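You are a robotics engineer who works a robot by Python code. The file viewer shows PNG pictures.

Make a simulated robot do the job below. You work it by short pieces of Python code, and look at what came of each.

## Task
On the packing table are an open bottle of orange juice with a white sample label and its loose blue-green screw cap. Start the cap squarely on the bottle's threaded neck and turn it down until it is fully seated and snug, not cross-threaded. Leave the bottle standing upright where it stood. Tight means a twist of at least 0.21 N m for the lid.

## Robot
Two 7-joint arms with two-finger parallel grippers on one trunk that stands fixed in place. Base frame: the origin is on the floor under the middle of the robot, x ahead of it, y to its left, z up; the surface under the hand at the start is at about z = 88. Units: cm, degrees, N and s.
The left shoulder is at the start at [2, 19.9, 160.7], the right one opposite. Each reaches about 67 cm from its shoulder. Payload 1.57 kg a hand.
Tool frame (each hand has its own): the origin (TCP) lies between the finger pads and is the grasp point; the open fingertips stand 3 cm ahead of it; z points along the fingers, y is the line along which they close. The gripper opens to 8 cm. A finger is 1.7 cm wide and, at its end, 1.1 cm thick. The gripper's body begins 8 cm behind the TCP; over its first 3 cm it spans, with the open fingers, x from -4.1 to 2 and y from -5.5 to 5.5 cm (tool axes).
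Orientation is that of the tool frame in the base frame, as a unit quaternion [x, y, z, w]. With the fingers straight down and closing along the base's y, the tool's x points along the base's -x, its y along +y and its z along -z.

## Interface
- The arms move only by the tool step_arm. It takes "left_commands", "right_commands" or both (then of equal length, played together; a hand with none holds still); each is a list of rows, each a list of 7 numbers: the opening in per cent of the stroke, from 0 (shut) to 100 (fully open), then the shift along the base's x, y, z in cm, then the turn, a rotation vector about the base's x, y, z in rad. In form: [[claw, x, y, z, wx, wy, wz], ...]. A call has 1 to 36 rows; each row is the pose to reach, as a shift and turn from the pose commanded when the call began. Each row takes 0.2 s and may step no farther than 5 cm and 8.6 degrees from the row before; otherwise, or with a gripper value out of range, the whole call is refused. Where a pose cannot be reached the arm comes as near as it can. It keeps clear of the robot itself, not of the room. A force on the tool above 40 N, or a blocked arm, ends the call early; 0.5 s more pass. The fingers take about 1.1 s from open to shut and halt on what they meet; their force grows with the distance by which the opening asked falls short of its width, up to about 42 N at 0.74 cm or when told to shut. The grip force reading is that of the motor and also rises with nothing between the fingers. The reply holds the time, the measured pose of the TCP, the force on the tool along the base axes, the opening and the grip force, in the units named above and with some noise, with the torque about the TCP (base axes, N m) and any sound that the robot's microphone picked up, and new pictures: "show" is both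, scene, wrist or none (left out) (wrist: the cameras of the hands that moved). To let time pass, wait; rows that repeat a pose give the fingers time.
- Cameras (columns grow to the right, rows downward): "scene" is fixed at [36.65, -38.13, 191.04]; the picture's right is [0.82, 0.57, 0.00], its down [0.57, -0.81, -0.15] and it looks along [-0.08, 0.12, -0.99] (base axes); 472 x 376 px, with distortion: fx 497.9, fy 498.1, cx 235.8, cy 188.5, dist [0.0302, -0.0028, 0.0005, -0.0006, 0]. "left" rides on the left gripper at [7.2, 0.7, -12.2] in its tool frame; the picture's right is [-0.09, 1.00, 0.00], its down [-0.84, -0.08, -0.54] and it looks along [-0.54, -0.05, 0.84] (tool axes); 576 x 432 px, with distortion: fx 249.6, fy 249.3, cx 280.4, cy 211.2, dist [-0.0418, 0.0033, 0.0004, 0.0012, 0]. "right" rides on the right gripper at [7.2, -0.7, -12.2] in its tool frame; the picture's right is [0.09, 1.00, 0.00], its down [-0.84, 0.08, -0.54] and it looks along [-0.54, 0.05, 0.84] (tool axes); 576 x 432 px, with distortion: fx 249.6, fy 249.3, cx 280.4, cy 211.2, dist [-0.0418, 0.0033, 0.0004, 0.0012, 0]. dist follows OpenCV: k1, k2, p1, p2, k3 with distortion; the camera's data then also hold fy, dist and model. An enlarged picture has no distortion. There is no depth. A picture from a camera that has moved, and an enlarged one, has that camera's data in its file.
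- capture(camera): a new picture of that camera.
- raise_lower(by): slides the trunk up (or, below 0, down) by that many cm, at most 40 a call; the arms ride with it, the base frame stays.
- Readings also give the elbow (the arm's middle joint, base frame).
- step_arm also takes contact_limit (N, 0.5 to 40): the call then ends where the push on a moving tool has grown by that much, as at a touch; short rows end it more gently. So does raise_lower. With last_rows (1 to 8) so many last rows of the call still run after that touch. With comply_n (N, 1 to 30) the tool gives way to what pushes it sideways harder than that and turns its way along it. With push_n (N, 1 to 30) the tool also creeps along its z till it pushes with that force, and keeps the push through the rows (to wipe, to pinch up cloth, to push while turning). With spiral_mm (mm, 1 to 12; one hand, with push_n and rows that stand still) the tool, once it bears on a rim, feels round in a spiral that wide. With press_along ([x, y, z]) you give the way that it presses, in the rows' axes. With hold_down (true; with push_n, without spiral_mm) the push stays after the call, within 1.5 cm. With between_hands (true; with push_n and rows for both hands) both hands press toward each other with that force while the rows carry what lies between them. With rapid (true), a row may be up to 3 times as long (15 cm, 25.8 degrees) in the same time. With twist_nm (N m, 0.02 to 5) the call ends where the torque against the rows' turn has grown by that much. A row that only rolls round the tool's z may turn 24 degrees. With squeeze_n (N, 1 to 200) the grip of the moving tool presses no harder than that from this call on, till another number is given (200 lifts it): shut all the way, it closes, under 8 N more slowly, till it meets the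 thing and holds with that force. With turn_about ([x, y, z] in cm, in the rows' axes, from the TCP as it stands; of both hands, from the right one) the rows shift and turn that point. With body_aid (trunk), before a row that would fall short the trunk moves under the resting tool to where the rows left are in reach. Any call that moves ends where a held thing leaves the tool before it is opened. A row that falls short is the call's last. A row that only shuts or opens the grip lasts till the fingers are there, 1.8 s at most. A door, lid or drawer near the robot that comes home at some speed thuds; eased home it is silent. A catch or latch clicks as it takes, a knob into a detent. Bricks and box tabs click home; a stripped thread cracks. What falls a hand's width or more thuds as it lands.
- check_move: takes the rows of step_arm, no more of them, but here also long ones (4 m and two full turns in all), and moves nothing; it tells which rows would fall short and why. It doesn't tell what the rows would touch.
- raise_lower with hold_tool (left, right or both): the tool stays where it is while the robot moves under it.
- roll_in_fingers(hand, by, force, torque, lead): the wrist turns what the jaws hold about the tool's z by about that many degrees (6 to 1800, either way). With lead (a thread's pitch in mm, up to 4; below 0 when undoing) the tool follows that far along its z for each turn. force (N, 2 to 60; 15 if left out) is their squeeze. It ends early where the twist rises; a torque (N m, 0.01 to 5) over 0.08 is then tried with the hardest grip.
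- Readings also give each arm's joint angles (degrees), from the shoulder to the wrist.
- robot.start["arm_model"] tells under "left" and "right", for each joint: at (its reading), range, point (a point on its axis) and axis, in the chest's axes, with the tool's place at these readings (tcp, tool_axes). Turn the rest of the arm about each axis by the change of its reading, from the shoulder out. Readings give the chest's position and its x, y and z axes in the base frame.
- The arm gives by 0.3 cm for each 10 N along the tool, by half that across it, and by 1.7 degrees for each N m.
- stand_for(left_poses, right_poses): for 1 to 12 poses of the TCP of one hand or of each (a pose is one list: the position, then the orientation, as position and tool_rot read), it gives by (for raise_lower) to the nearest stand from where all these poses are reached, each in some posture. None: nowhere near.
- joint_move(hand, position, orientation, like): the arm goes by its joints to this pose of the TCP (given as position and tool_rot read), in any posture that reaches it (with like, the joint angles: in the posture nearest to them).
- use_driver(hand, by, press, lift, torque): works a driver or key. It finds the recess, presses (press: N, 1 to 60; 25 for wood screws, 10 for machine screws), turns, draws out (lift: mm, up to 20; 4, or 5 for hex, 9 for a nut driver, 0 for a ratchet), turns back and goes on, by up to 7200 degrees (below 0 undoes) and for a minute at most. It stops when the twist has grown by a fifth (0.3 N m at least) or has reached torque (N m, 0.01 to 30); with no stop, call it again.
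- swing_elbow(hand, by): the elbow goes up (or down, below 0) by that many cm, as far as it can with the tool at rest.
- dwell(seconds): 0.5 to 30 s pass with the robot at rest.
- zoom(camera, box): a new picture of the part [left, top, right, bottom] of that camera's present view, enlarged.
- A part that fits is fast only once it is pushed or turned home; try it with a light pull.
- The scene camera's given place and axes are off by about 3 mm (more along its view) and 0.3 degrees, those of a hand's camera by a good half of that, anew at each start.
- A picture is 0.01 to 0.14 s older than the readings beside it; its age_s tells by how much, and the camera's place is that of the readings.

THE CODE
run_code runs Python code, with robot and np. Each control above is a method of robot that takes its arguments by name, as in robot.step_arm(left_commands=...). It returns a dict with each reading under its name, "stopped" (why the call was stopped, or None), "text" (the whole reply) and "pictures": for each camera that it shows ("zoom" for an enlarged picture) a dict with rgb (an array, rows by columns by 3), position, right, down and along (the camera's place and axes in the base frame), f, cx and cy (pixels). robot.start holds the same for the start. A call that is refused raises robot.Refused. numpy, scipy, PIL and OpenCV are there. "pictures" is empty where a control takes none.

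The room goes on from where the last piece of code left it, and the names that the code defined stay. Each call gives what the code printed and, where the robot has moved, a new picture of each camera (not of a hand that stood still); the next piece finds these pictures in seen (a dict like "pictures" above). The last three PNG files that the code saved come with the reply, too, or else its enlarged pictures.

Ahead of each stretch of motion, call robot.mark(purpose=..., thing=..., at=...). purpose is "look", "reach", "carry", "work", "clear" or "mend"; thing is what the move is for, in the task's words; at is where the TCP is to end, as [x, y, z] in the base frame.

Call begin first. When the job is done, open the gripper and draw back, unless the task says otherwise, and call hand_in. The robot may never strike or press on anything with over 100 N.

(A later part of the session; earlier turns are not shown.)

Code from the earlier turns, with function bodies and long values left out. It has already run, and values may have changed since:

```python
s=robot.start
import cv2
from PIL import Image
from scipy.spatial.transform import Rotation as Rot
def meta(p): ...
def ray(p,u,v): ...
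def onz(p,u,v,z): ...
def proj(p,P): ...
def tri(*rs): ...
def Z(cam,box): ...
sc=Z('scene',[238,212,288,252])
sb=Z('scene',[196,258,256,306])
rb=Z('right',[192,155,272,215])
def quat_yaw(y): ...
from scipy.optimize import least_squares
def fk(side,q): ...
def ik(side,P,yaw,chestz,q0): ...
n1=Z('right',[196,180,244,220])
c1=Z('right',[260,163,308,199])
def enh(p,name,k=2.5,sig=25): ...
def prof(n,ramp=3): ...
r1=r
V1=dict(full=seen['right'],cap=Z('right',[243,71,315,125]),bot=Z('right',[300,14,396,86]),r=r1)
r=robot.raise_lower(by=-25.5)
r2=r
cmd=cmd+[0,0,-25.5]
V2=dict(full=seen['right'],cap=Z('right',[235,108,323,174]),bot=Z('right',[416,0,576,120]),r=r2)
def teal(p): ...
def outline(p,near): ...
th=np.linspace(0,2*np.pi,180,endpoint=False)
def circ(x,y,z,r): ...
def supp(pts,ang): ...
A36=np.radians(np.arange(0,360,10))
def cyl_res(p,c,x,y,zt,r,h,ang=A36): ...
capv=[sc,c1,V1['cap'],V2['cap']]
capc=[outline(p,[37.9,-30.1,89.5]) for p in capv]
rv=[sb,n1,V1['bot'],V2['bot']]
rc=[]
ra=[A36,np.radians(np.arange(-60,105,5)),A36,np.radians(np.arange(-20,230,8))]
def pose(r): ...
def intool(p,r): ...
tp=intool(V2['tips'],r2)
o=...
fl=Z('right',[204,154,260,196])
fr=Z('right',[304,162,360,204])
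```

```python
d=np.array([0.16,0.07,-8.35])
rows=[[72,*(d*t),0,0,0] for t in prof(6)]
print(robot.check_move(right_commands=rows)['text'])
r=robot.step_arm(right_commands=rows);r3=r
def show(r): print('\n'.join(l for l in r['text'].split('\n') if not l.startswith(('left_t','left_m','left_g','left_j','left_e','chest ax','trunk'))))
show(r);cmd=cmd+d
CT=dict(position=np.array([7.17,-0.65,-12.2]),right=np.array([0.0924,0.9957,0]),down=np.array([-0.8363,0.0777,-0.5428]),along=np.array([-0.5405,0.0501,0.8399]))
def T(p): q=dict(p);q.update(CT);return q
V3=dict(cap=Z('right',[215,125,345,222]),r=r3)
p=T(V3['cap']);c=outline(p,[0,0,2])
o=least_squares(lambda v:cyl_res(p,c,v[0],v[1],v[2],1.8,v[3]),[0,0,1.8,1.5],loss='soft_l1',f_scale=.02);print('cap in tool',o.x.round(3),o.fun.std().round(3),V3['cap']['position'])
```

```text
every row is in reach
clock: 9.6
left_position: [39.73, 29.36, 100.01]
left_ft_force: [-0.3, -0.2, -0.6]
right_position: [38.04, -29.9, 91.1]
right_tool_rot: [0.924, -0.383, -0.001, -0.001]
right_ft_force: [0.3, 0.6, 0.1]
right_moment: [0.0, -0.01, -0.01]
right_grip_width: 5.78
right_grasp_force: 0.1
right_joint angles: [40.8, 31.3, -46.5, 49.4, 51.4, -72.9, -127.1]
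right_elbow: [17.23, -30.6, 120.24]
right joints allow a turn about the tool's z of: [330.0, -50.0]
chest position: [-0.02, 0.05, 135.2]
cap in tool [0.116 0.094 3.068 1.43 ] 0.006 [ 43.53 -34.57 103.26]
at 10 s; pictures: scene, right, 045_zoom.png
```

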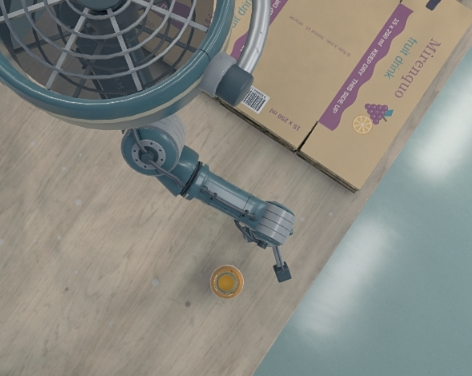

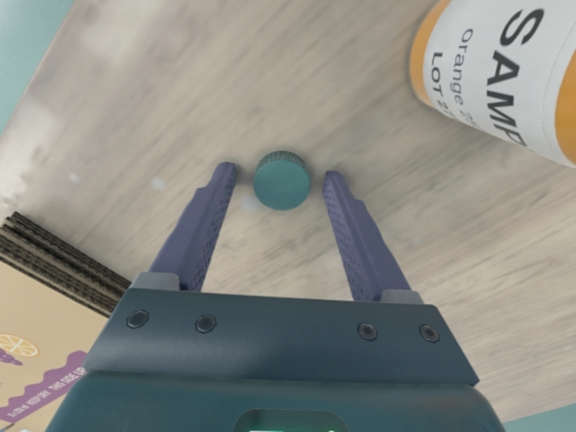

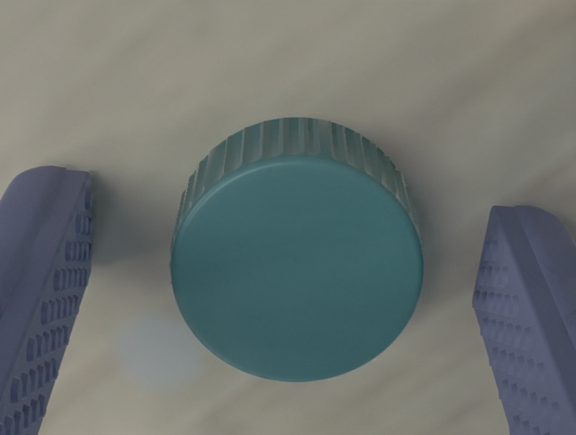

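```python
d=np.array([0.0,-0.13,0.22])
r=robot.step_arm(right_commands=[[55,*d,0,0,0],[0,*d,0,0,0],[0,*d,0,0,0]]);r4=r;show(r);cmd=cmd+d
V4=dict(cap=Z('right',[215,125,345,222]),r=r4)
def cap_in_tool(p,ang=np.radians(np.r_[45:145:5,225:325:5])):
    p=T(p);c=outline(p,[0,0,2])
    o=least_squares(lambda v:cyl_res(p,c,v[0],v[1],v[2],1.785,1.42,ang),[0,0,3],loss='soft_l1',f_scale=.02);return o.x.round(3),o.fun.std().round(3)
print(cap_in_tool(V3['cap']),cap_in_tool(V4['cap']),V4['cap']['position'])
```

```text
clock: 10.7
left_position: [39.73, 29.36, 100.0]
left_ft_force: [0.1, 0.3, -0.2]
right_position: [38.07, -30.08, 91.3]
right_tool_rot: [0.924, -0.383, 0.0, 0.0]
right_ft_force: [0.1, -0.3, -0.6]
right_mean force: [0.01, -0.02, -0.21]
right_moment: [-0.02, 0.02, -0.02]
right_grip_width: 3.45
right_grasp_force: 42.1
right_joint angles: [41.0, 31.8, -46.4, 49.8, 51.5, -73.3, -127.2]
right_elbow: [17.54, -30.68, 120.27]
right joints allow a turn about the tool's z of: [340.0, -50.0]
chest position: [-0.02, 0.05, 135.2]
(array([0.171, 0.083, 2.945]), np.float64(0.004)) (array([-0.031, -0.039,  3.201]), np.float64(0.004)) [ 43.62 -34.81 103.51]
at 11 s; pictures: scene, right, 048_zoom.png
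```

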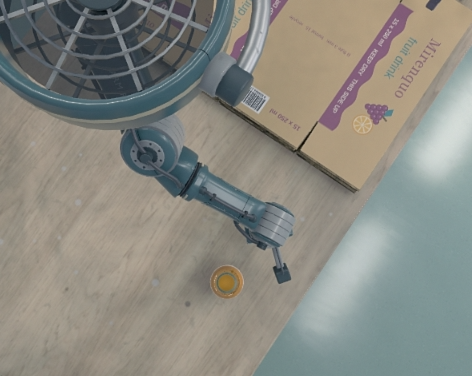

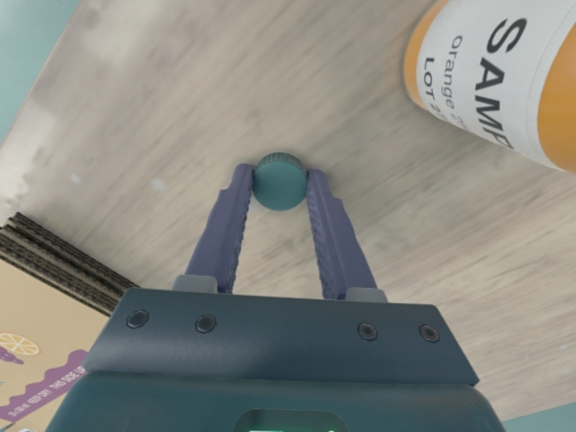

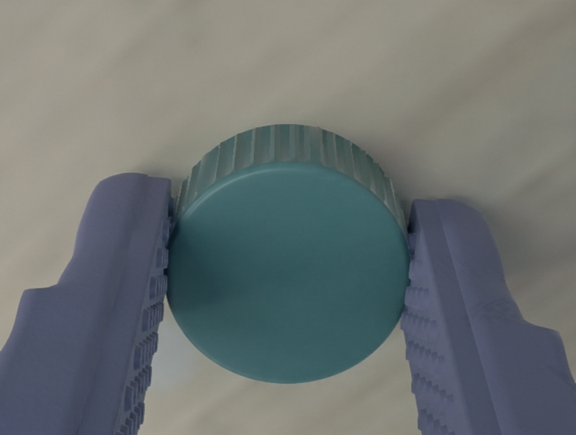

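```python
def f(v):
    res=[]
    for i in range(4):
        ox,oy,oz=v[5+3*i:8+3*i]
        res+= [cyl_res(capv[i],capc[i],ox,oy,oz,1.785,1.42),cyl_res(rv[i],rc[i],ox+v[0],oy+v[1],oz+v[2],v[3],v[4],ra[i]),[0.5*(oz-89.53)]]
    return np.concatenate(res)
o=least_squares(f,[-.5,-12,10.2,1.8,.2]+[38,-30,89.5]*4,loss='soft_l1',f_scale=.03);print(o.x.round(2),o.fun.std())
v=o.x;ax=v[14:16]+v[:2]
for rad in(1.3,1.4,1.5):
  for (u,w) in((276,250),(204,255)):
    oo,dd=ray(V2['bot'],u,w);ts=np.linspace(5,25,4000);PP=oo+ts[:,None]*dd;dist=np.linalg.norm(PP[:,:2]-ax,axis=1);print(rad,(u,w),PP[np.argmax(dist<rad)].round(2))
def bez(Ps,ts):
    Ps=np.array(Ps,float);u=np.linspace(0,1,400)[:,None]
    C=(1-u)**3*Ps[0]+3*(1-u)**2*u*Ps[1]+3*(1-u)*u*u*Ps[2]+u**3*Ps[3]
    L=np.r_[0,np.cumsum(np.linalg.norm(np.diff(C,axis=0),axis=1))];L/=L[-1]
    return np.stack([np.interp(ts,L,C[:,k]) for k in range(3)],1)
d=np.array([v[0],v[1],15.0])
path=bez([[0,0,0],[0,0,15],[0,-3,17],d],prof(13));print(path.round(1))
rows=[[0,*p_,0,0,0] for p_ in path]
print(robot.check_move(right_commands=rows)['text'])
```

```text
[ -0.47 -11.95  10.36   1.78   0.12  37.87 -30.14  90.88  38.   -30.17
  89.48  38.2  -29.95  89.54  38.03 -30.06  89.49] 0.04206833832274781
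1.3 (276, 250) [ 37.91 -40.76 101.19]
1.3 (204, 255) [ 37.82 -40.74  99.98]
1.4 (276, 250) [ 37.99 -40.68 101.33]
1.4 (204, 255) [ 37.9  -40.65 100.15]
1.5 (276, 250) [ 38.06 -40.6  101.47]
1.5 (204, 255) [ 37.97 -40.57 100.31]
[[ -0.   -0.    0.6]
 [ -0.   -0.    1.8]
 [ -0.   -0.1   3.6]
 [ -0.   -0.2   6.1]
 [ -0.   -0.5   8.5]
 [ -0.   -1.1  10.8]
 [ -0.   -2.   13.1]
 [ -0.1  -3.7  14.8]
 [ -0.2  -6.   15.6]
 [ -0.3  -8.4  15.6]
 [ -0.4 -10.2  15.4]
 [ -0.4 -11.4  15.1]
 [ -0.5 -12.   15. ]]
every row is in reach
at 11 s; pictures: scene
```

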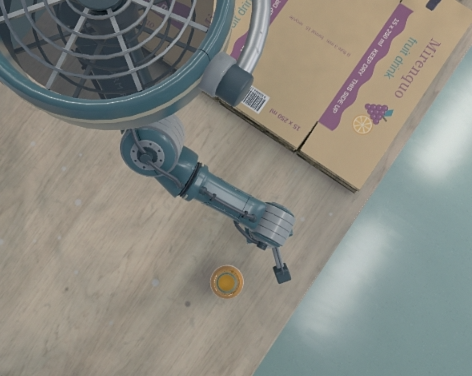

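```python
robot.mark(purpose='carry',thing='blue-green screw cap',at=[37.55,-42.0,103.4])
r=robot.step_arm(right_commands=rows);r5=r;show(r);cmd=cmd+d
V5=dict(cap=Z('right',[215,105,355,215]),r=r5,wide=Z('right',[180,70,380,220]))
print(V5['cap']['position'])
enh(V5['cap'],'h5.png',1.8)
```

```text
clock: 13.7
left_position: [39.72, 29.36, 100.0]
left_ft_force: [-0.1, 0.1, -0.3]
right_position: [37.59, -42.18, 106.26]
right_tool_rot: [0.924, -0.383, 0.0, 0.0]
right_ft_force: [0.8, -0.4, -0.1]
right_moment: [-0.02, -0.02, -0.01]
right_grip_width: 3.45
right_grasp_force: 41.7
right_joint angles: [51.8, 52.5, -38.5, 58.7, 61.1, -94.0, -140.1]
right_elbow: [15.61, -37.88, 127.02]
right joints allow a turn about the tool's z of: [360.0, -30.0]
chest position: [-0.02, 0.05, 135.2]
[ 43.03 -46.72 118.47]
at 14 s; pictures: scene, right, h5.png
```

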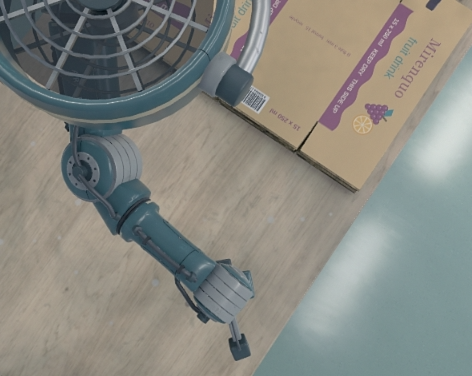

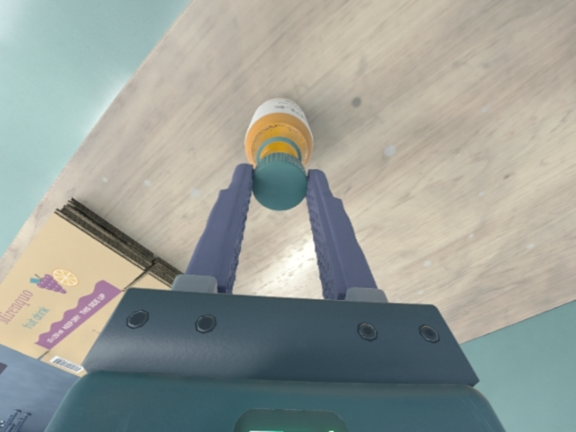

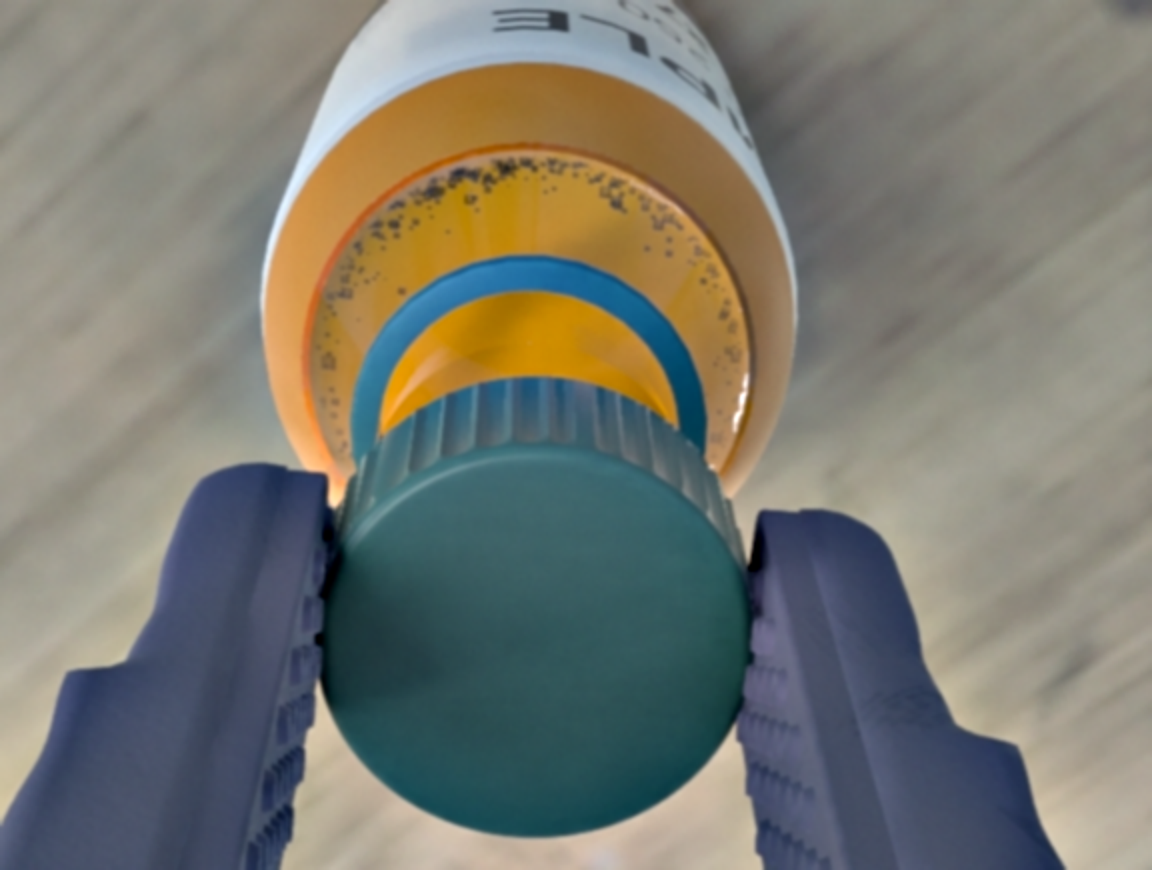

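```python
p=T(V5['cap']);c=outline(p,[0,0,3])
cr=c[c[:,1]<228];an=np.radians(np.arange(180,361,6))
for zt in (12.2*0+118.47-99.86-12.2,):
    o=least_squares(lambda v:cyl_res(p,cr,v[0],v[1],zt,v[2],-.12,an),[0,0,1.78],loss='soft_l1',f_scale=.02);print('ring, z fixed',zt,o.x.round(3),o.fun.std().round(3))
o=least_squares(lambda v:cyl_res(p,cr,v[0],v[1],v[2],1.78,-.12,an),[0,0,6.4],loss='soft_l1',f_scale=.02);print('ring, r fixed',o.x.round(3),o.fun.std().round(3))
an2=np.radians(np.arange(15,170,5))
o=least_squares(lambda v:cyl_res(p,c,v[0],v[1],3.2,1.785,1.42,an2),[0,0]);print('cap',o.x.round(3),o.fun.std().round(3))
im=cv2.resize(p['rgb'],None,fx=2,fy=2,interpolation=cv2.INTER_CUBIC)
for z,rr_ in((3.2,1.785),(1.78,1.785),(6.41,1.78),(6.41,1.47),(4.95,1.4)):
    for u in proj(p,circ(-.03,-.04,z,rr_))[::3]: cv2.circle(im,(int(round(2*u[0]+.5)),int(round(2*u[1]+.5))),1,(255,0,0),-1)
Image.fromarray(im).save('ov.png')
```

```text
ring, z fixed 6.41 [-0.014 -0.108  1.778] 0.003
ring, r fixed [-0.024 -0.107  6.436] 0.003
cap [-0.023 -0.038] 0.012
at 14 s; pictures: ov.png
```

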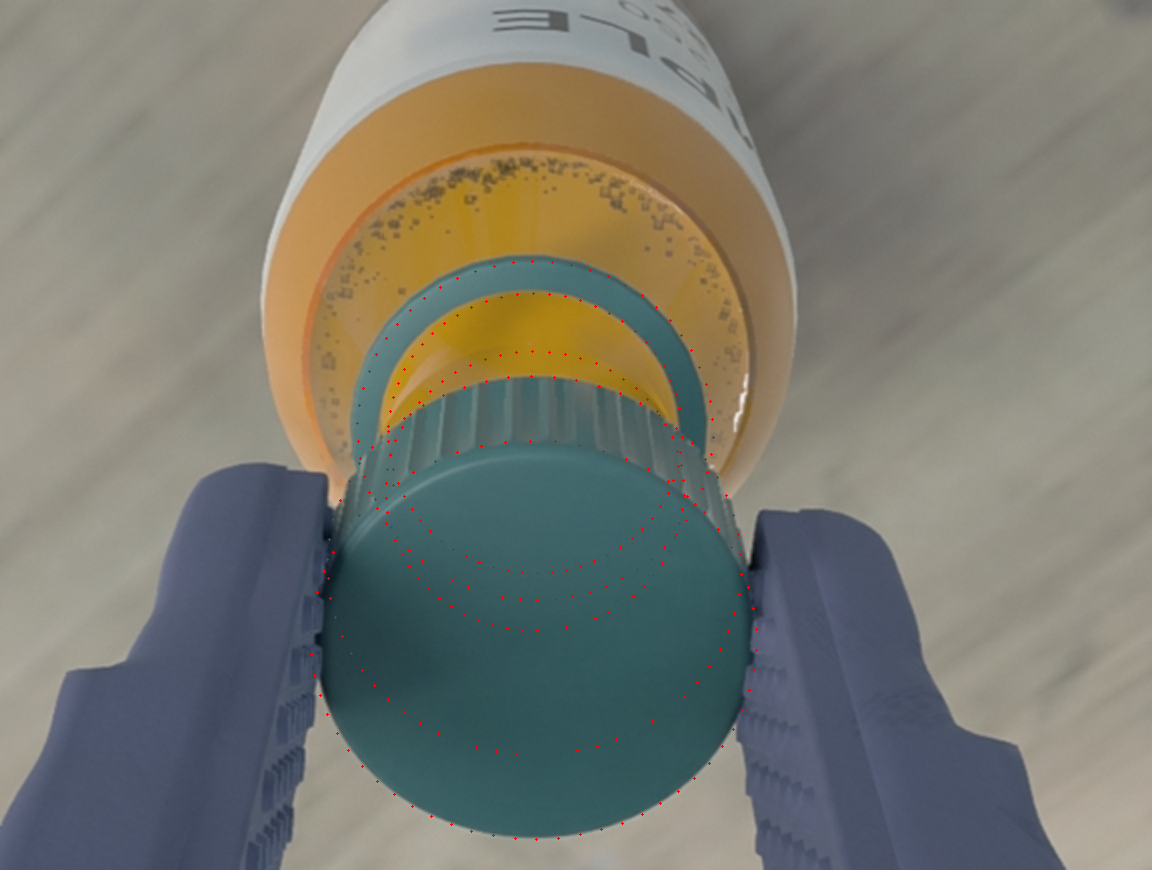

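```python
zs=[-.3,-.7,-1.1,-1.45,-1.7,-1.9,-2.1,-2.25,-2.4,-2.55,-2.7,-2.85,-3.0,-3.15]
rows=[[0,0.05,0.05,z,0,0,0] for z in zs]
r=robot.step_arm(right_commands=rows,contact_limit=3.5);r6=r;show(r);print(r['stopped'])
V6=dict(cap=Z('right',[215,105,355,215]),r=r6)
print(V6['cap']['position'])
enh(V6['cap'],'h6.png',1.8)
```

```text
clock: 15.5
left_position: [39.73, 29.35, 99.99]
left_ft_force: [0.5, -0.4, -0.5]
right_position: [37.81, -42.04, 104.76]
right_tool_rot: [0.924, -0.383, 0.0, 0.0]
right_ft_force: [-1.2, 0.2, 0.5]
right_moment: [-0.01, 0.01, 0.0]
right_grip_width: 3.45
right_grasp_force: 41.7
right_joint angles: [51.0, 50.8, -38.9, 56.0, 60.3, -91.5, -141.0]
right_elbow: [16.16, -37.41, 126.48]
right joints allow a turn about the tool's z of: [360.0, -30.0]
chest position: [-0.02, 0.05, 135.19]
stopped in row 6 (right hand): the force on the tool changed by as much as was asked; the commanded pose now lies on the row's line, as far along as the tool got
stopped in row 6 (right hand): the force on the tool changed by as much as was asked; the commanded pose now lies on the row's line, as far along as the tool got
[ 43.26 -46.6  116.93]
at 15 s; pictures: scene, right, h6.png
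```

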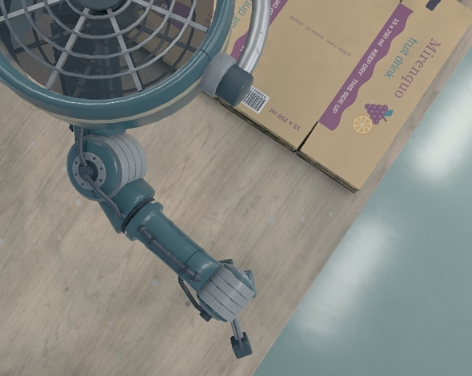

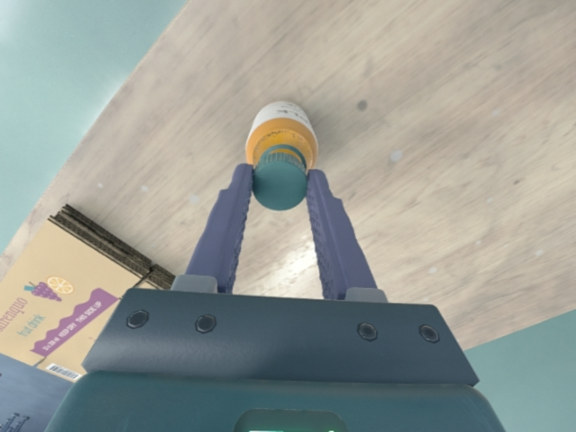

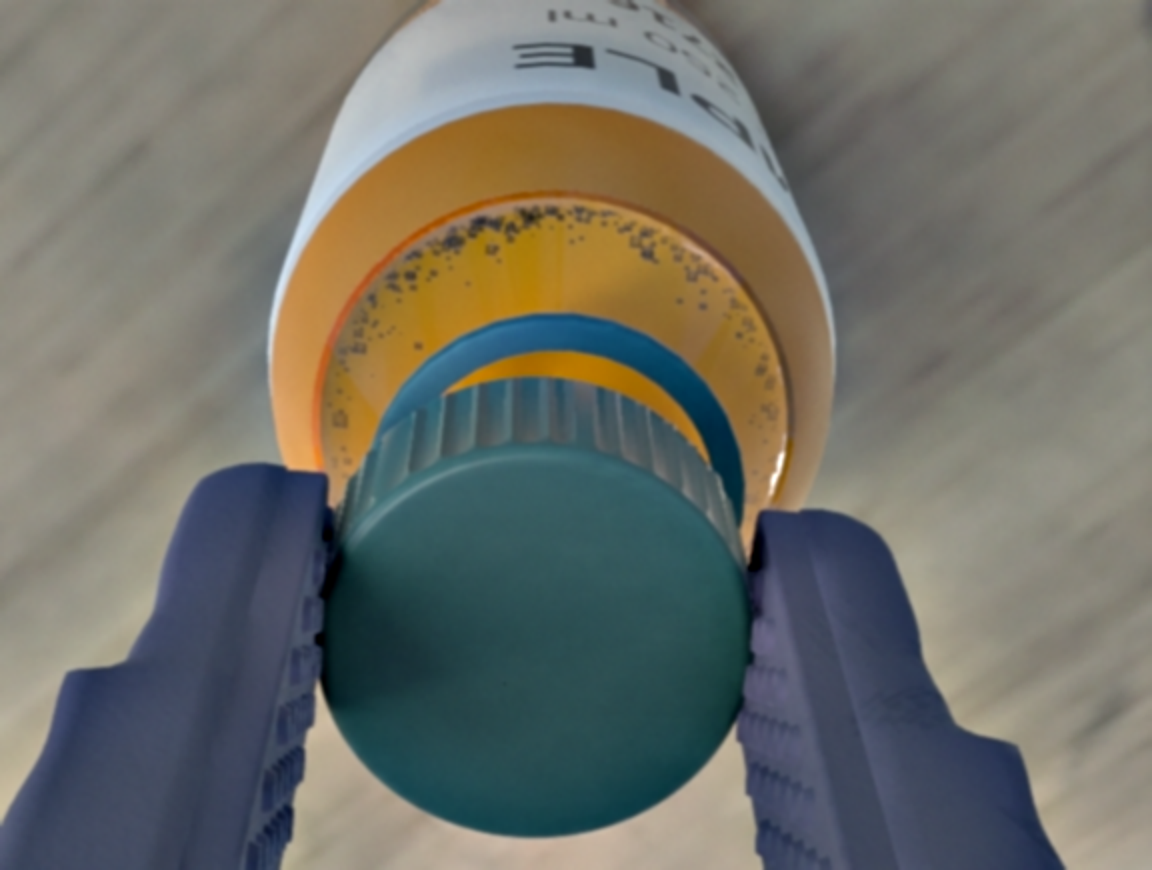

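```python
def ringfit(V,vmax,a0=205,a1=345):
    p=T(V['cap']);c=outline(p,[0,0,3]);cr=c[c[:,1]<vmax];an=np.radians(np.arange(a0,a1,4))
    zt=V['cap']['position'][2]-99.86-12.2
    o=least_squares(lambda v:cyl_res(p,cr,v[0],v[1],zt,1.779,-.12,an),[0,0],loss='soft_l1',f_scale=.02);print('ring, z fixed',round(zt,2),o.x.round(3),o.fun.std().round(3))
    o2=least_squares(lambda v:cyl_res(p,cr,v[0],v[1],v[2],1.779,-.12,an),[0,0,zt],loss='soft_l1',f_scale=.02);print('ring, free',o2.x.round(3),o2.fun.std().round(3))
    o3=least_squares(lambda v:cyl_res(p,c,v[0],v[1],3.2,1.785,1.42,an2),[0,0]);print('cap',o3.x.round(3),o3.fun.std().round(3))
    R=pose(V['r'])[1];print('offset in base',(R@np.r_[o.x-o3.x,0]).round(3))
ringfit(V6,250,212,360)
for r_ in (r2,r3,r4,r5,r6): print(r_['right_position'],(fk('right',r_['right_joint angles'])[0]+r_['chest position']).round(2))
```

```text
ring, z fixed 4.87 [-0.067  0.148] 0.004
ring, free [-0.078  0.151  4.909] 0.004
cap [-0.031 -0.06 ] 0.034
offset in base [-0.173 -0.122  0.   ]
[37.77, -29.99, 99.43] [ 37.82 -29.97  99.46]
[38.04, -29.9, 91.1] [ 37.98 -29.75  91.05]
[38.07, -30.08, 91.3] [ 38.07 -30.06  91.35]
[37.59, -42.18, 106.26] [ 37.51 -42.05 106.26]
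[37.81, -42.04, 104.76] [ 37.73 -41.86 104.71]
at 15 s; pictures: none, as the robot has not moved
```

```python
r=robot.step_arm(right_commands=[[0,-0.08,-0.055,0,0,0,0],[0,-0.15,-0.10,0,0,0,0]]);r7=r;show(r)
V7=dict(cap=Z('right',[215,105,355,215]),r=r7)
print(V7['cap']['position']);ringfit(V7,240,205,345)
```

```text
clock: 16.1
left_position: [39.73, 29.36, 100.0]
left_ft_force: [-0.1, 0.3, -0.6]
right_position: [37.54, -41.97, 104.77]
right_tool_rot: [0.924, -0.383, 0.0, 0.0]
right_ft_force: [-0.7, -0.2, -0.4]
right_moment: [0.02, 0.0, -0.01]
right_grip_width: 3.45
right_grasp_force: 41.9
right_joint angles: [50.5, 51.4, -38.7, 56.7, 60.6, -91.5, -140.9]
right_elbow: [15.99, -37.56, 126.27]
right joints allow a turn about the tool's z of: [360.0, -30.0]
chest position: [-0.02, 0.05, 135.2]
[ 43.   -46.71 116.91]
ring, z fixed 4.85 [-0.018 -0.074] 0.004
ring, free [-0.038 -0.072  4.92 ] 0.003
cap [-0.031 -0.056] 0.029
offset in base [0.022 0.004 0.   ]
at 16 s; pictures: scene, 060_zoom.png
```

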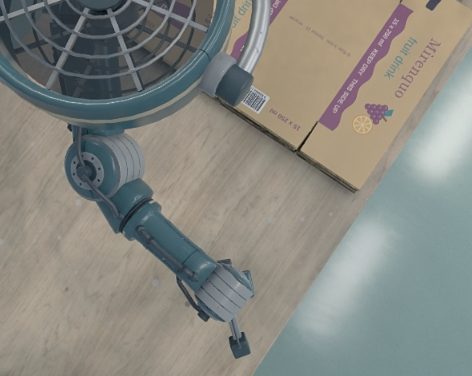

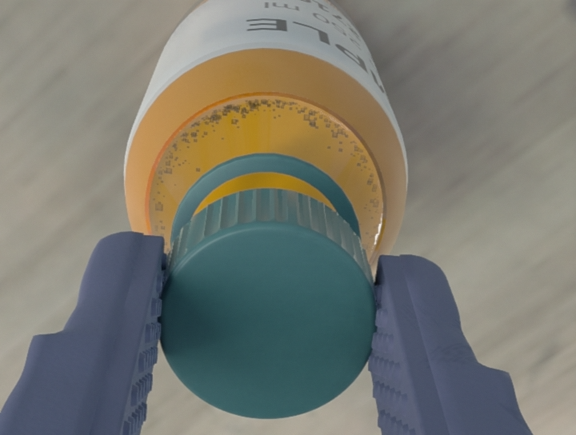

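```python
rows=[[0,0,0,-z,0,0,0] for z in np.arange(.15,1.7,.15)]
r=robot.step_arm(right_commands=rows,contact_limit=5);r8=r;show(r)
V8=dict(cap=Z('right',[215,105,355,215]),r=r8)
print(V8['cap']['position']);ringfit(V8,240,225,320)
enh(V8['cap'],'h8.png',1.8)
```

```text
clock: 18.4
left_position: [39.72, 29.35, 99.99]
left_ft_force: [-0.6, -0.4, 0.1]
right_position: [37.46, -42.0, 103.87]
right_tool_rot: [0.924, -0.383, 0.0, 0.0]
right_ft_force: [0.1, -0.5, 0.4]
right_moment: [-0.02, 0.0, 0.0]
right_grip_width: 3.45
right_grasp_force: 41.7
right_joint angles: [49.6, 50.8, -38.8, 55.5, 60.4, -90.0, -141.5]
right_elbow: [15.76, -37.45, 126.23]
right joints allow a turn about the tool's z of: [350.0, -30.0]
chest position: [-0.02, 0.05, 135.19]
stopped in row 9 (right hand): the force on the tool changed by as much as was asked; the commanded pose now lies on the row's line, as far along as the tool got
[ 43.1  -46.74 115.94]
ring, z fixed 3.88 [-0.022 -0.039] 0.003
ring, free [-0.066 -0.036  4.017] 0.003
cap [-0.022 -0.031] 0.007
offset in base [0.006 0.006 0.   ]
at 18 s; pictures: scene, right, h8.png
```

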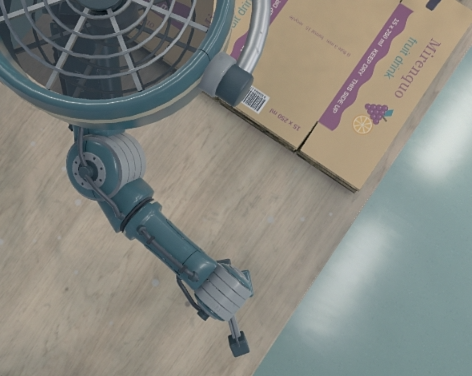

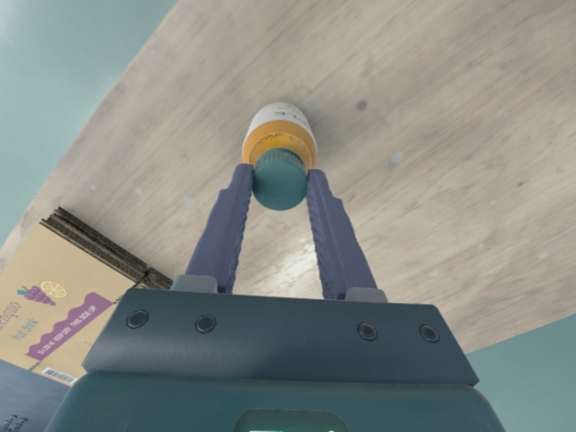

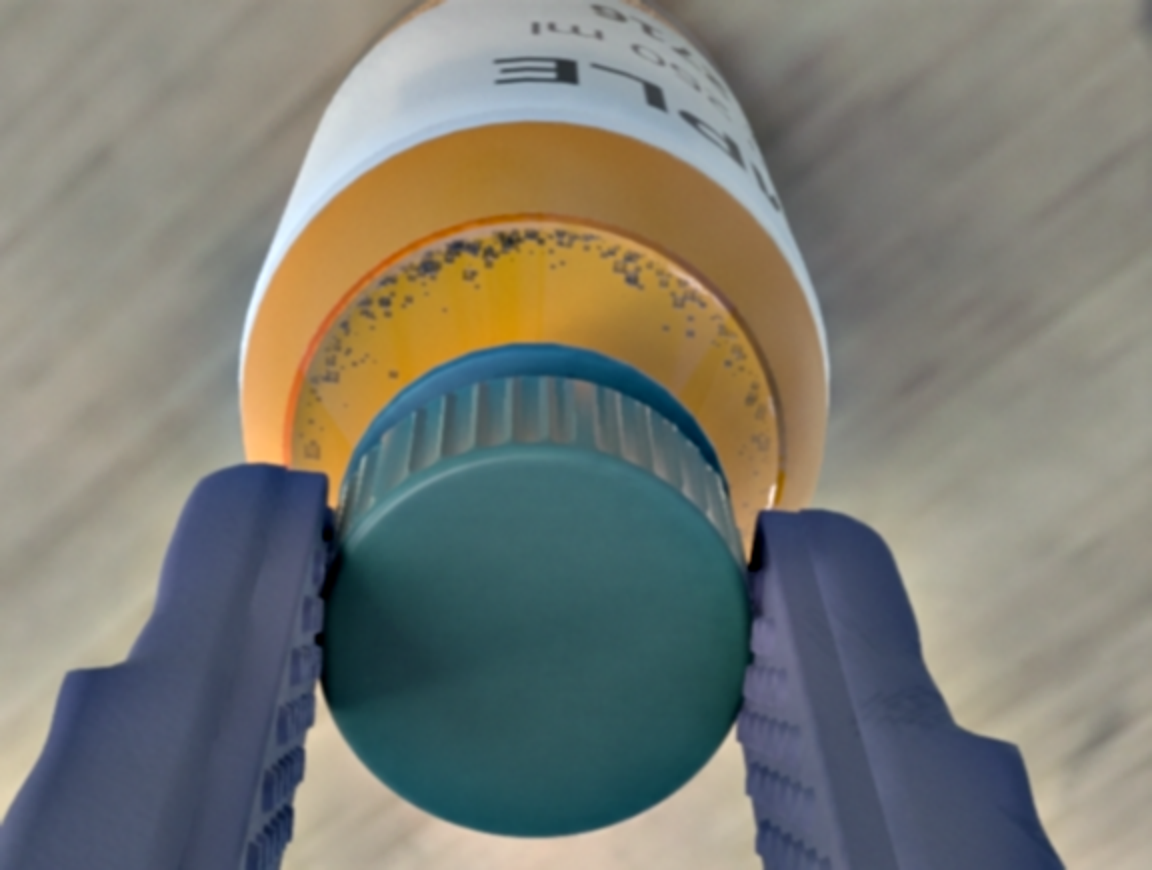

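```python
rows=[[0,0,0,0,0,0,-np.radians(300)*t] for t in prof(36,2)]
print(robot.check_move(right_commands=rows)['text'])
robot.mark(purpose='work',thing='blue-green screw cap',at=[37.55,-42.05,103.4])
r=robot.step_arm(right_commands=rows,push_n=14,twist_nm=0.13);r9=r;show(r)
V9=dict(cap=Z('right',[215,105,355,215]),r=r9,wide=Z('right',[200,80,360,200]))
print(V9['cap']['position']);ringfit(V9,240,225,320)
enh(V9['cap'],'h9.png',1.8);Image.fromarray(V9['wide']['rgb']).save('w9.png')
```

```text
every row is in reach
clock: 27.1
left_position: [39.76, 29.33, 100.03]
left_ft_force: [0.6, 0.0, 0.2]
right_position: [37.51, -42.38, 103.44]
right_tool_rot: [0.982, 0.188, 0.0, 0.001]
right_ft_force: [0.6, -0.5, 2.4]
right_moment: [-0.02, 0.01, 0.02]
right_grip_width: 3.45
right_grasp_force: 42.1
right_joint angles: [42.8, 31.1, 7.6, 54.3, 17.0, -102.7, 134.5]
right_elbow: [17.77, -32.53, 122.25]
right joints allow a turn about the tool's z of: [60.0, -320.0]
chest position: [-0.0, 0.04, 135.18]
stopped in row 35 (right hand): the torque grew by the amount asked; the commanded pose is now the measured one
[ 44.03 -38.92 115.68]
ring, z fixed 3.62 [-0.022 -0.041] 0.003
ring, free [-0.06  -0.037  3.736] 0.002
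cap [-0.04  -0.054] 0.026
offset in base [ 0.021 -0.006  0.   ]
at 27 s; pictures: scene, right, h9.png, w9.png
```

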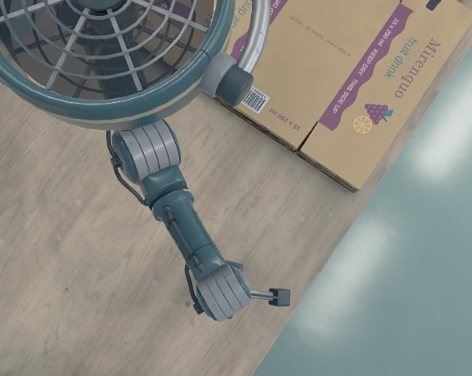

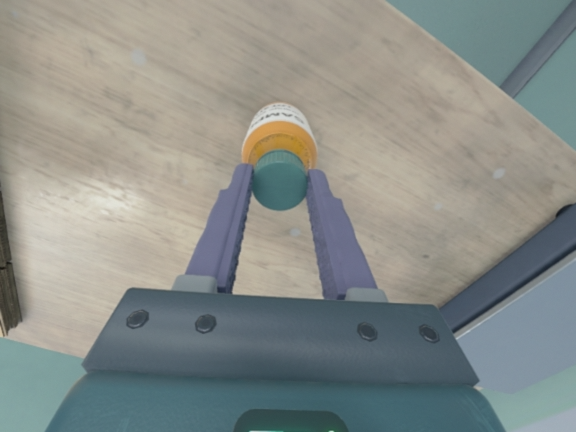

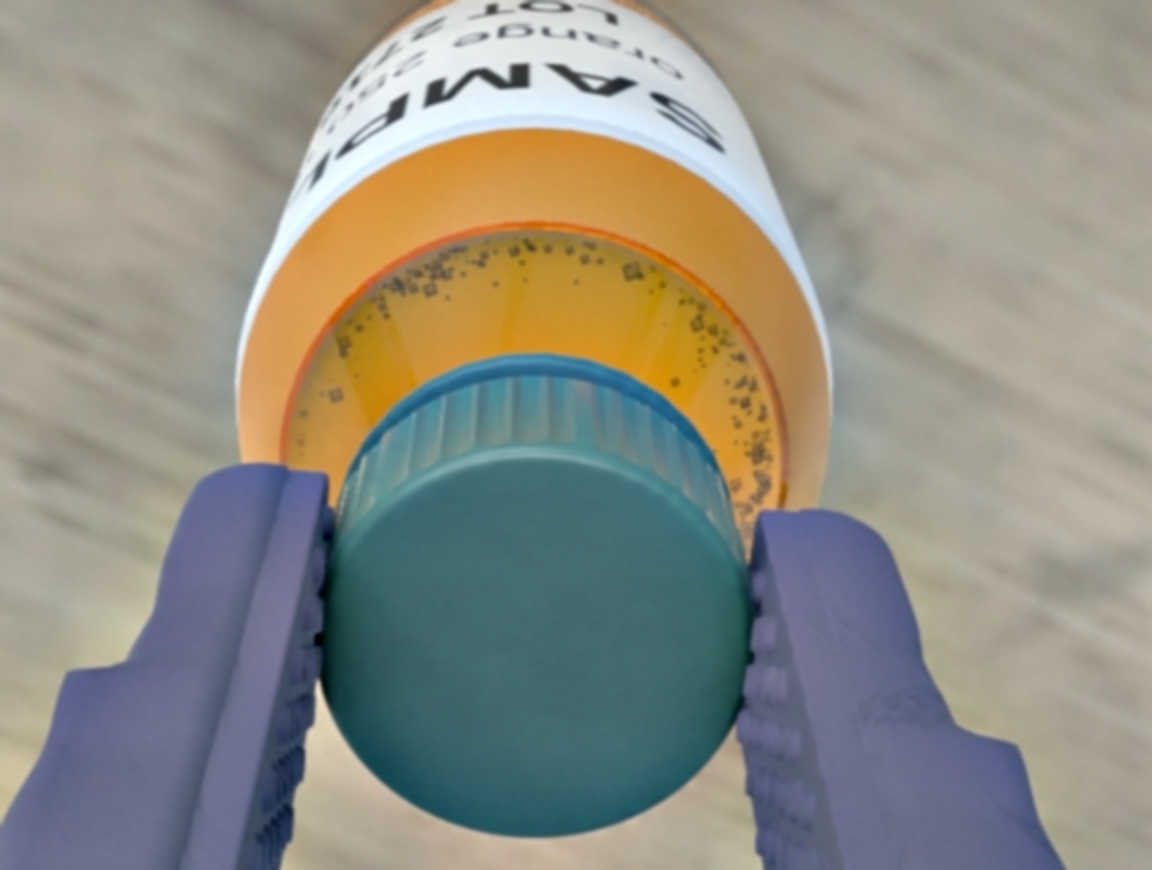

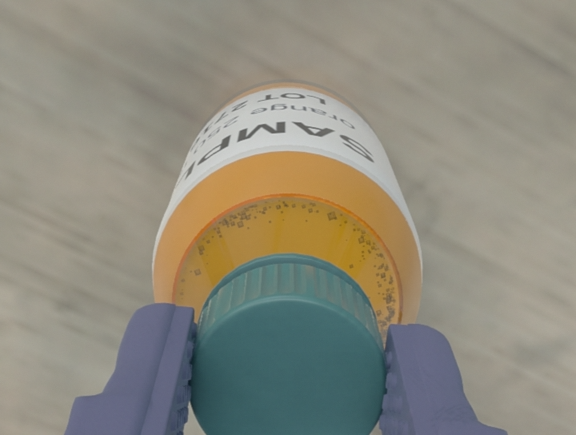

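```python
def axis_from(V):
    p=V['cap'];R=pose(V['r'])[1];return np.array(p['position'])+R@(np.array([-.03,-.04,3.2])-CT['position'])
def unwrap(p,cx,cy,rad=3.15):
    A,Zz=np.meshgrid(np.radians(np.arange(-180,180,1/3)),np.arange(97,88.5,-.03))
    Pp=np.stack([cx+rad*np.cos(A),cy+rad*np.sin(A),Zz],-1)
    uv=proj(p,Pp.reshape(-1,3)).reshape(*A.shape,2).astype(np.float32)
    im=cv2.remap(p['rgb'],uv[...,0],uv[...,1],cv2.INTER_LINEAR)
    vis=((np.array(p['position'])-Pp)[...,0]*np.cos(A)+(np.array(p['position'])-Pp)[...,1]*np.sin(A))>0
    im[~vis]=0;im[:8,::30]=[255,0,0];im[:20,::270]=[255,0,0];return im
def yaw_of(r): R=pose(r)[1];return np.degrees(np.arctan2(-R[1,0],-R[0,0]))
print(axis_from(V8),axis_from(V9),yaw_of(r8),yaw_of(r9))
U8=unwrap(V8['cap'],*axis_from(V8)[:2]);U9=unwrap(V9['cap'],*axis_from(V9)[:2])
Image.fromarray(np.vstack([U8,U9])).save('un.png')
```

```text
[ 37.57979226 -42.07744636 100.54      ] [ 37.57022053 -42.17647108 100.28393734] 134.971774702365 -158.32420027706746
at 27 s; pictures: un.png
```

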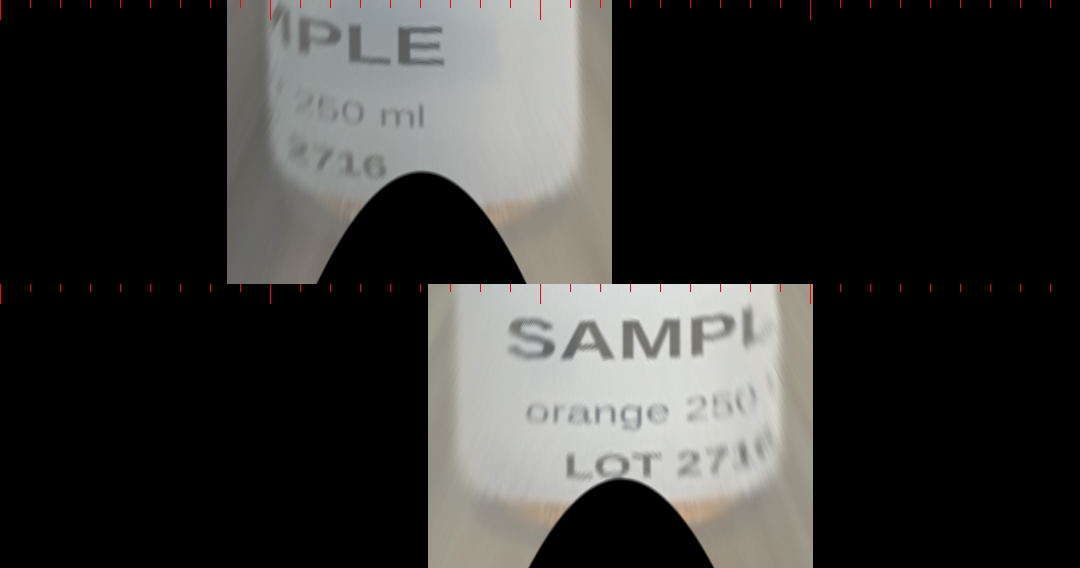

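```python
Us=[unwrap(rb,37.53,-42.12,3.02),unwrap(V2['wide'],37.56,-42.01,3.02),unwrap(V8['cap'],*axis_from(V8)[:2],3.02),unwrap(V9['cap'],*axis_from(V9)[:2],3.02)]
Image.fromarray(np.vstack([u[:220] for u in Us])).save('un.png')
def top(p,cx,cy,z=98.6):
    X,Y=np.meshgrid(np.arange(-3.2,3.2,.016),np.arange(3.2,-3.2,-.016))
    uv=proj(p,np.stack([X+cx,Y+cy,X*0+z],-1).reshape(-1,3)).reshape(*X.shape,2).astype(np.float32)
    return cv2.remap(p['rgb'],uv[...,0],uv[...,1],cv2.INTER_CUBIC)
Image.fromarray(np.hstack([top(V1['bot'],37.73,-41.9),top(V8['cap'],*axis_from(V8)[:2]),top(V9['cap'],*axis_from(V9)[:2])])).save('top.png')
```

```text
at 27 s; pictures: un.png, top.png
```

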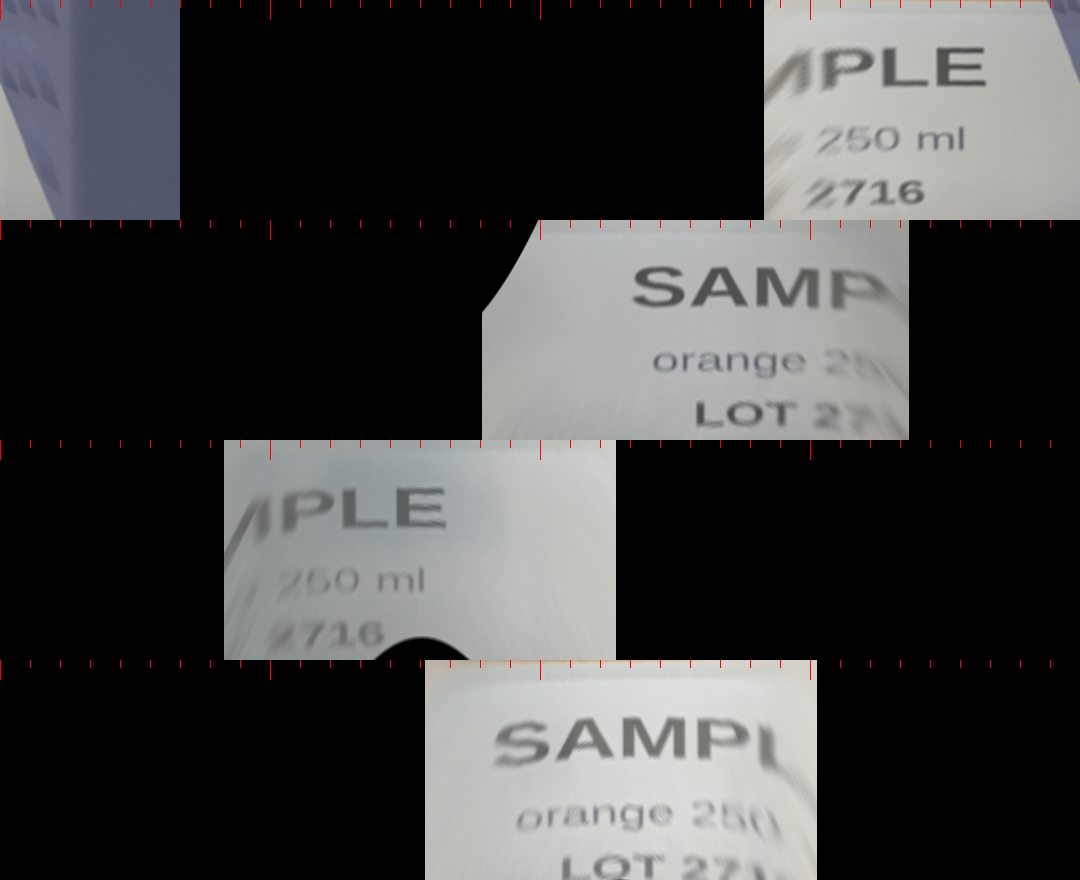

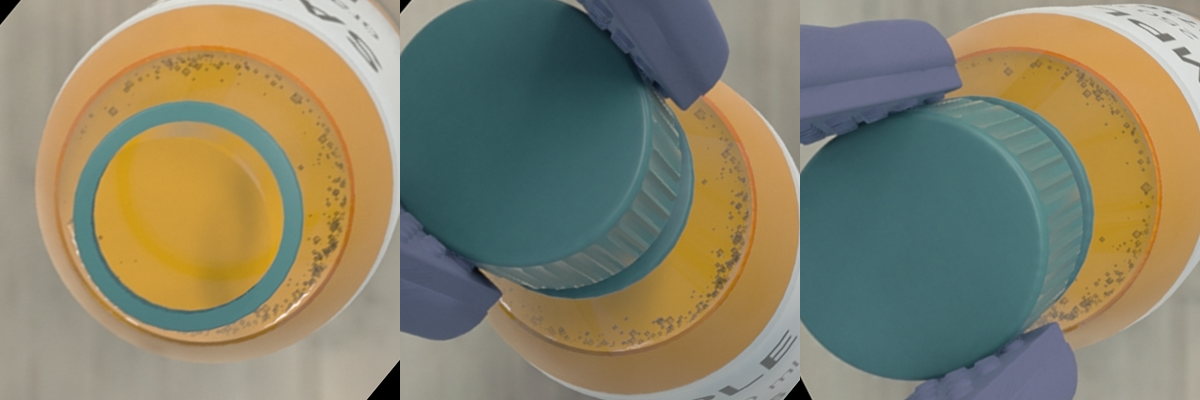

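```python
angs=[0,0,0,0]+list(np.arange(2,27,2))
rows=[[0,0,0,0,0,0,-np.radians(a_)] for a_ in angs]
print(robot.check_move(right_commands=rows)['text'])
robot.mark(purpose='work',thing='blue-green screw cap',at=[37.55,-42.2,103.4])
r=robot.step_arm(right_commands=rows,push_n=30,hold_down=True,twist_nm=0.32);r10=r;show(r)
V10=dict(cap=Z('right',[215,105,355,215]),r=r10)
print(V10['cap']['position'],yaw_of(r10));ringfit(V10,240,225,320)
U9=unwrap(V9['cap'],*axis_from(V9)[:2],3.05);U10=unwrap(V10['cap'],*axis_from(V10)[:2],3.05)
Image.fromarray(np.vstack([U9[:220],U10[:220]])).save('un.png');enh(V10['cap'],'h10.png',1.8)
```

```text
every row is in reach
clock: 32.2
left_position: [39.98, 29.35, 100.09]
left_ft_force: [0.4, -0.1, -0.1]
right_position: [38.04, -42.53, 103.58]
right_tool_rot: [0.999, -0.032, 0.004, 0.002]
right_ft_force: [-0.2, 1.2, 30.9]
right_still pressing with: 30
right_moment: [0.21, 0.12, 0.26]
right_grip_width: 3.45
right_grasp_force: 41.9
right_joint angles: [44.3, 28.6, 12.5, 52.1, 10.9, -101.8, 156.6]
right_elbow: [18.3, -31.92, 122.3]
right joints allow a turn about the tool's z of: [30.0, -350.0]
chest position: [0.16, -0.07, 135.25]
[ 45.18 -42.33 115.75] 176.33152585859798
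ring, z fixed 3.69 [-0.061 -0.039] 0.002
ring, free [-0.091 -0.037  3.78 ] 0.002
cap [-0.106 -0.169] 0.103
offset in base [ 0.037 -0.132  0.001]
at 32 s; pictures: scene, right, un.png, h10.png
```

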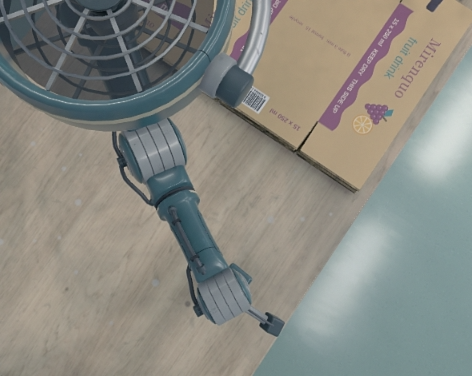

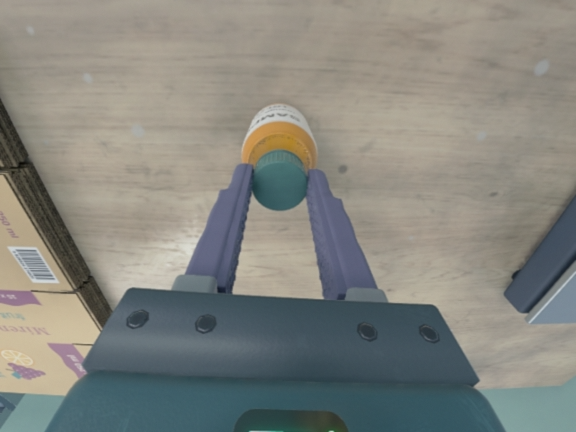

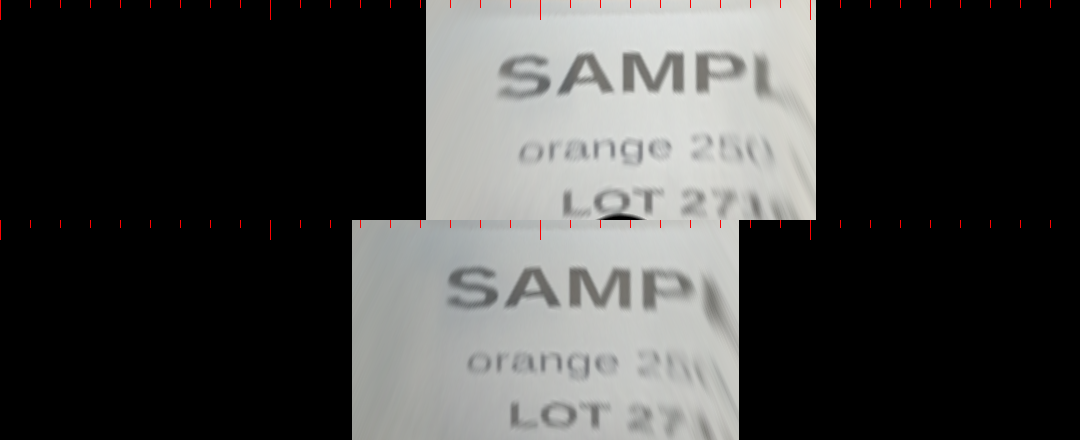

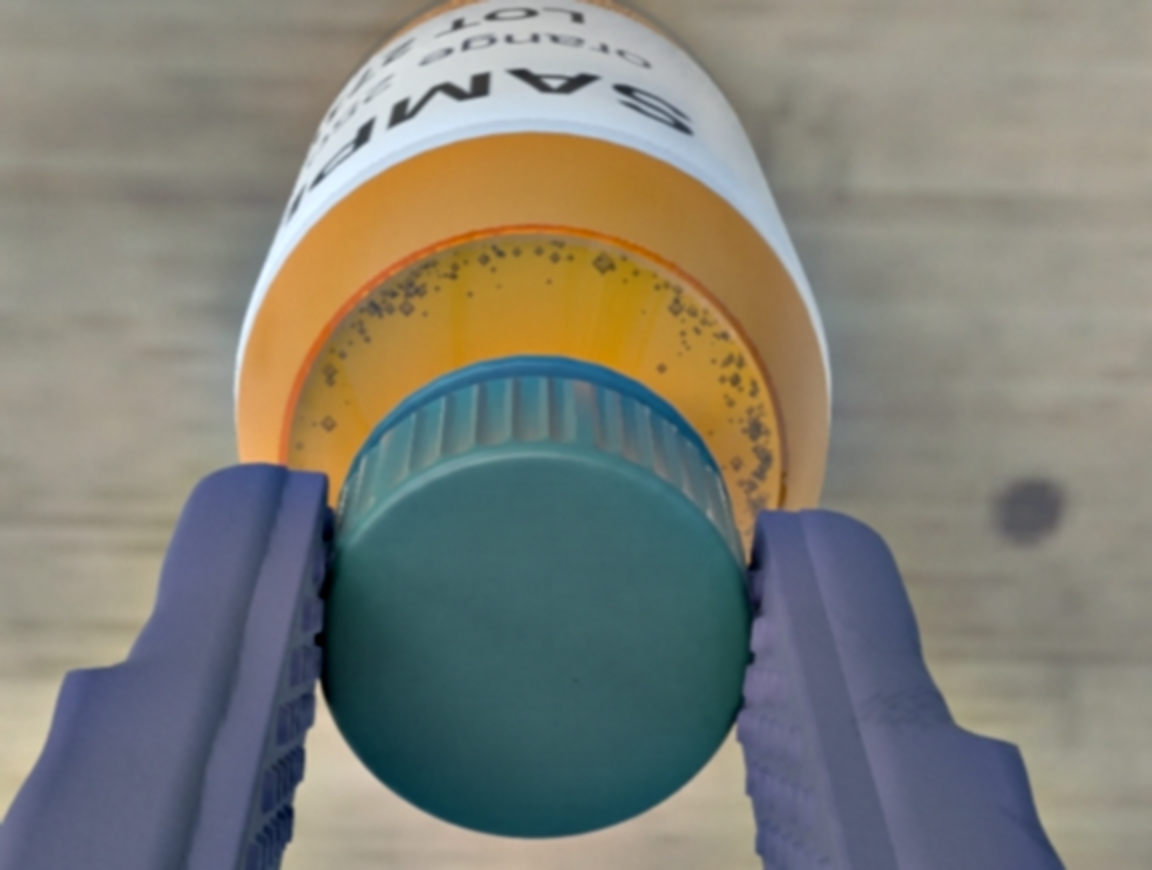

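```python
r=robot.step_arm(right_commands=[[0,0,0,-.09,0,0,0],[0,0,0,-.17,0,0,0]]);r11=r;show(r)
```

```text
clock: 32.7
left_position: [39.98, 29.33, 100.09]
left_ft_force: [0.3, 0.5, -0.1]
right_position: [38.05, -42.55, 103.58]
right_tool_rot: [0.999, -0.034, 0.005, 0.001]
right_ft_force: [-1.6, 2.0, 33.7]
right_moment: [0.2, 0.18, 0.21]
right_grip_width: 3.45
right_grasp_force: 41.7
right_joint angles: [44.4, 28.6, 12.6, 51.9, 10.9, -101.8, 156.7]
right_elbow: [18.3, -31.92, 122.3]
right joints allow a turn about the tool's z of: [30.0, -350.0]
chest position: [0.16, -0.08, 135.25]
at 33 s; pictures: scene
```

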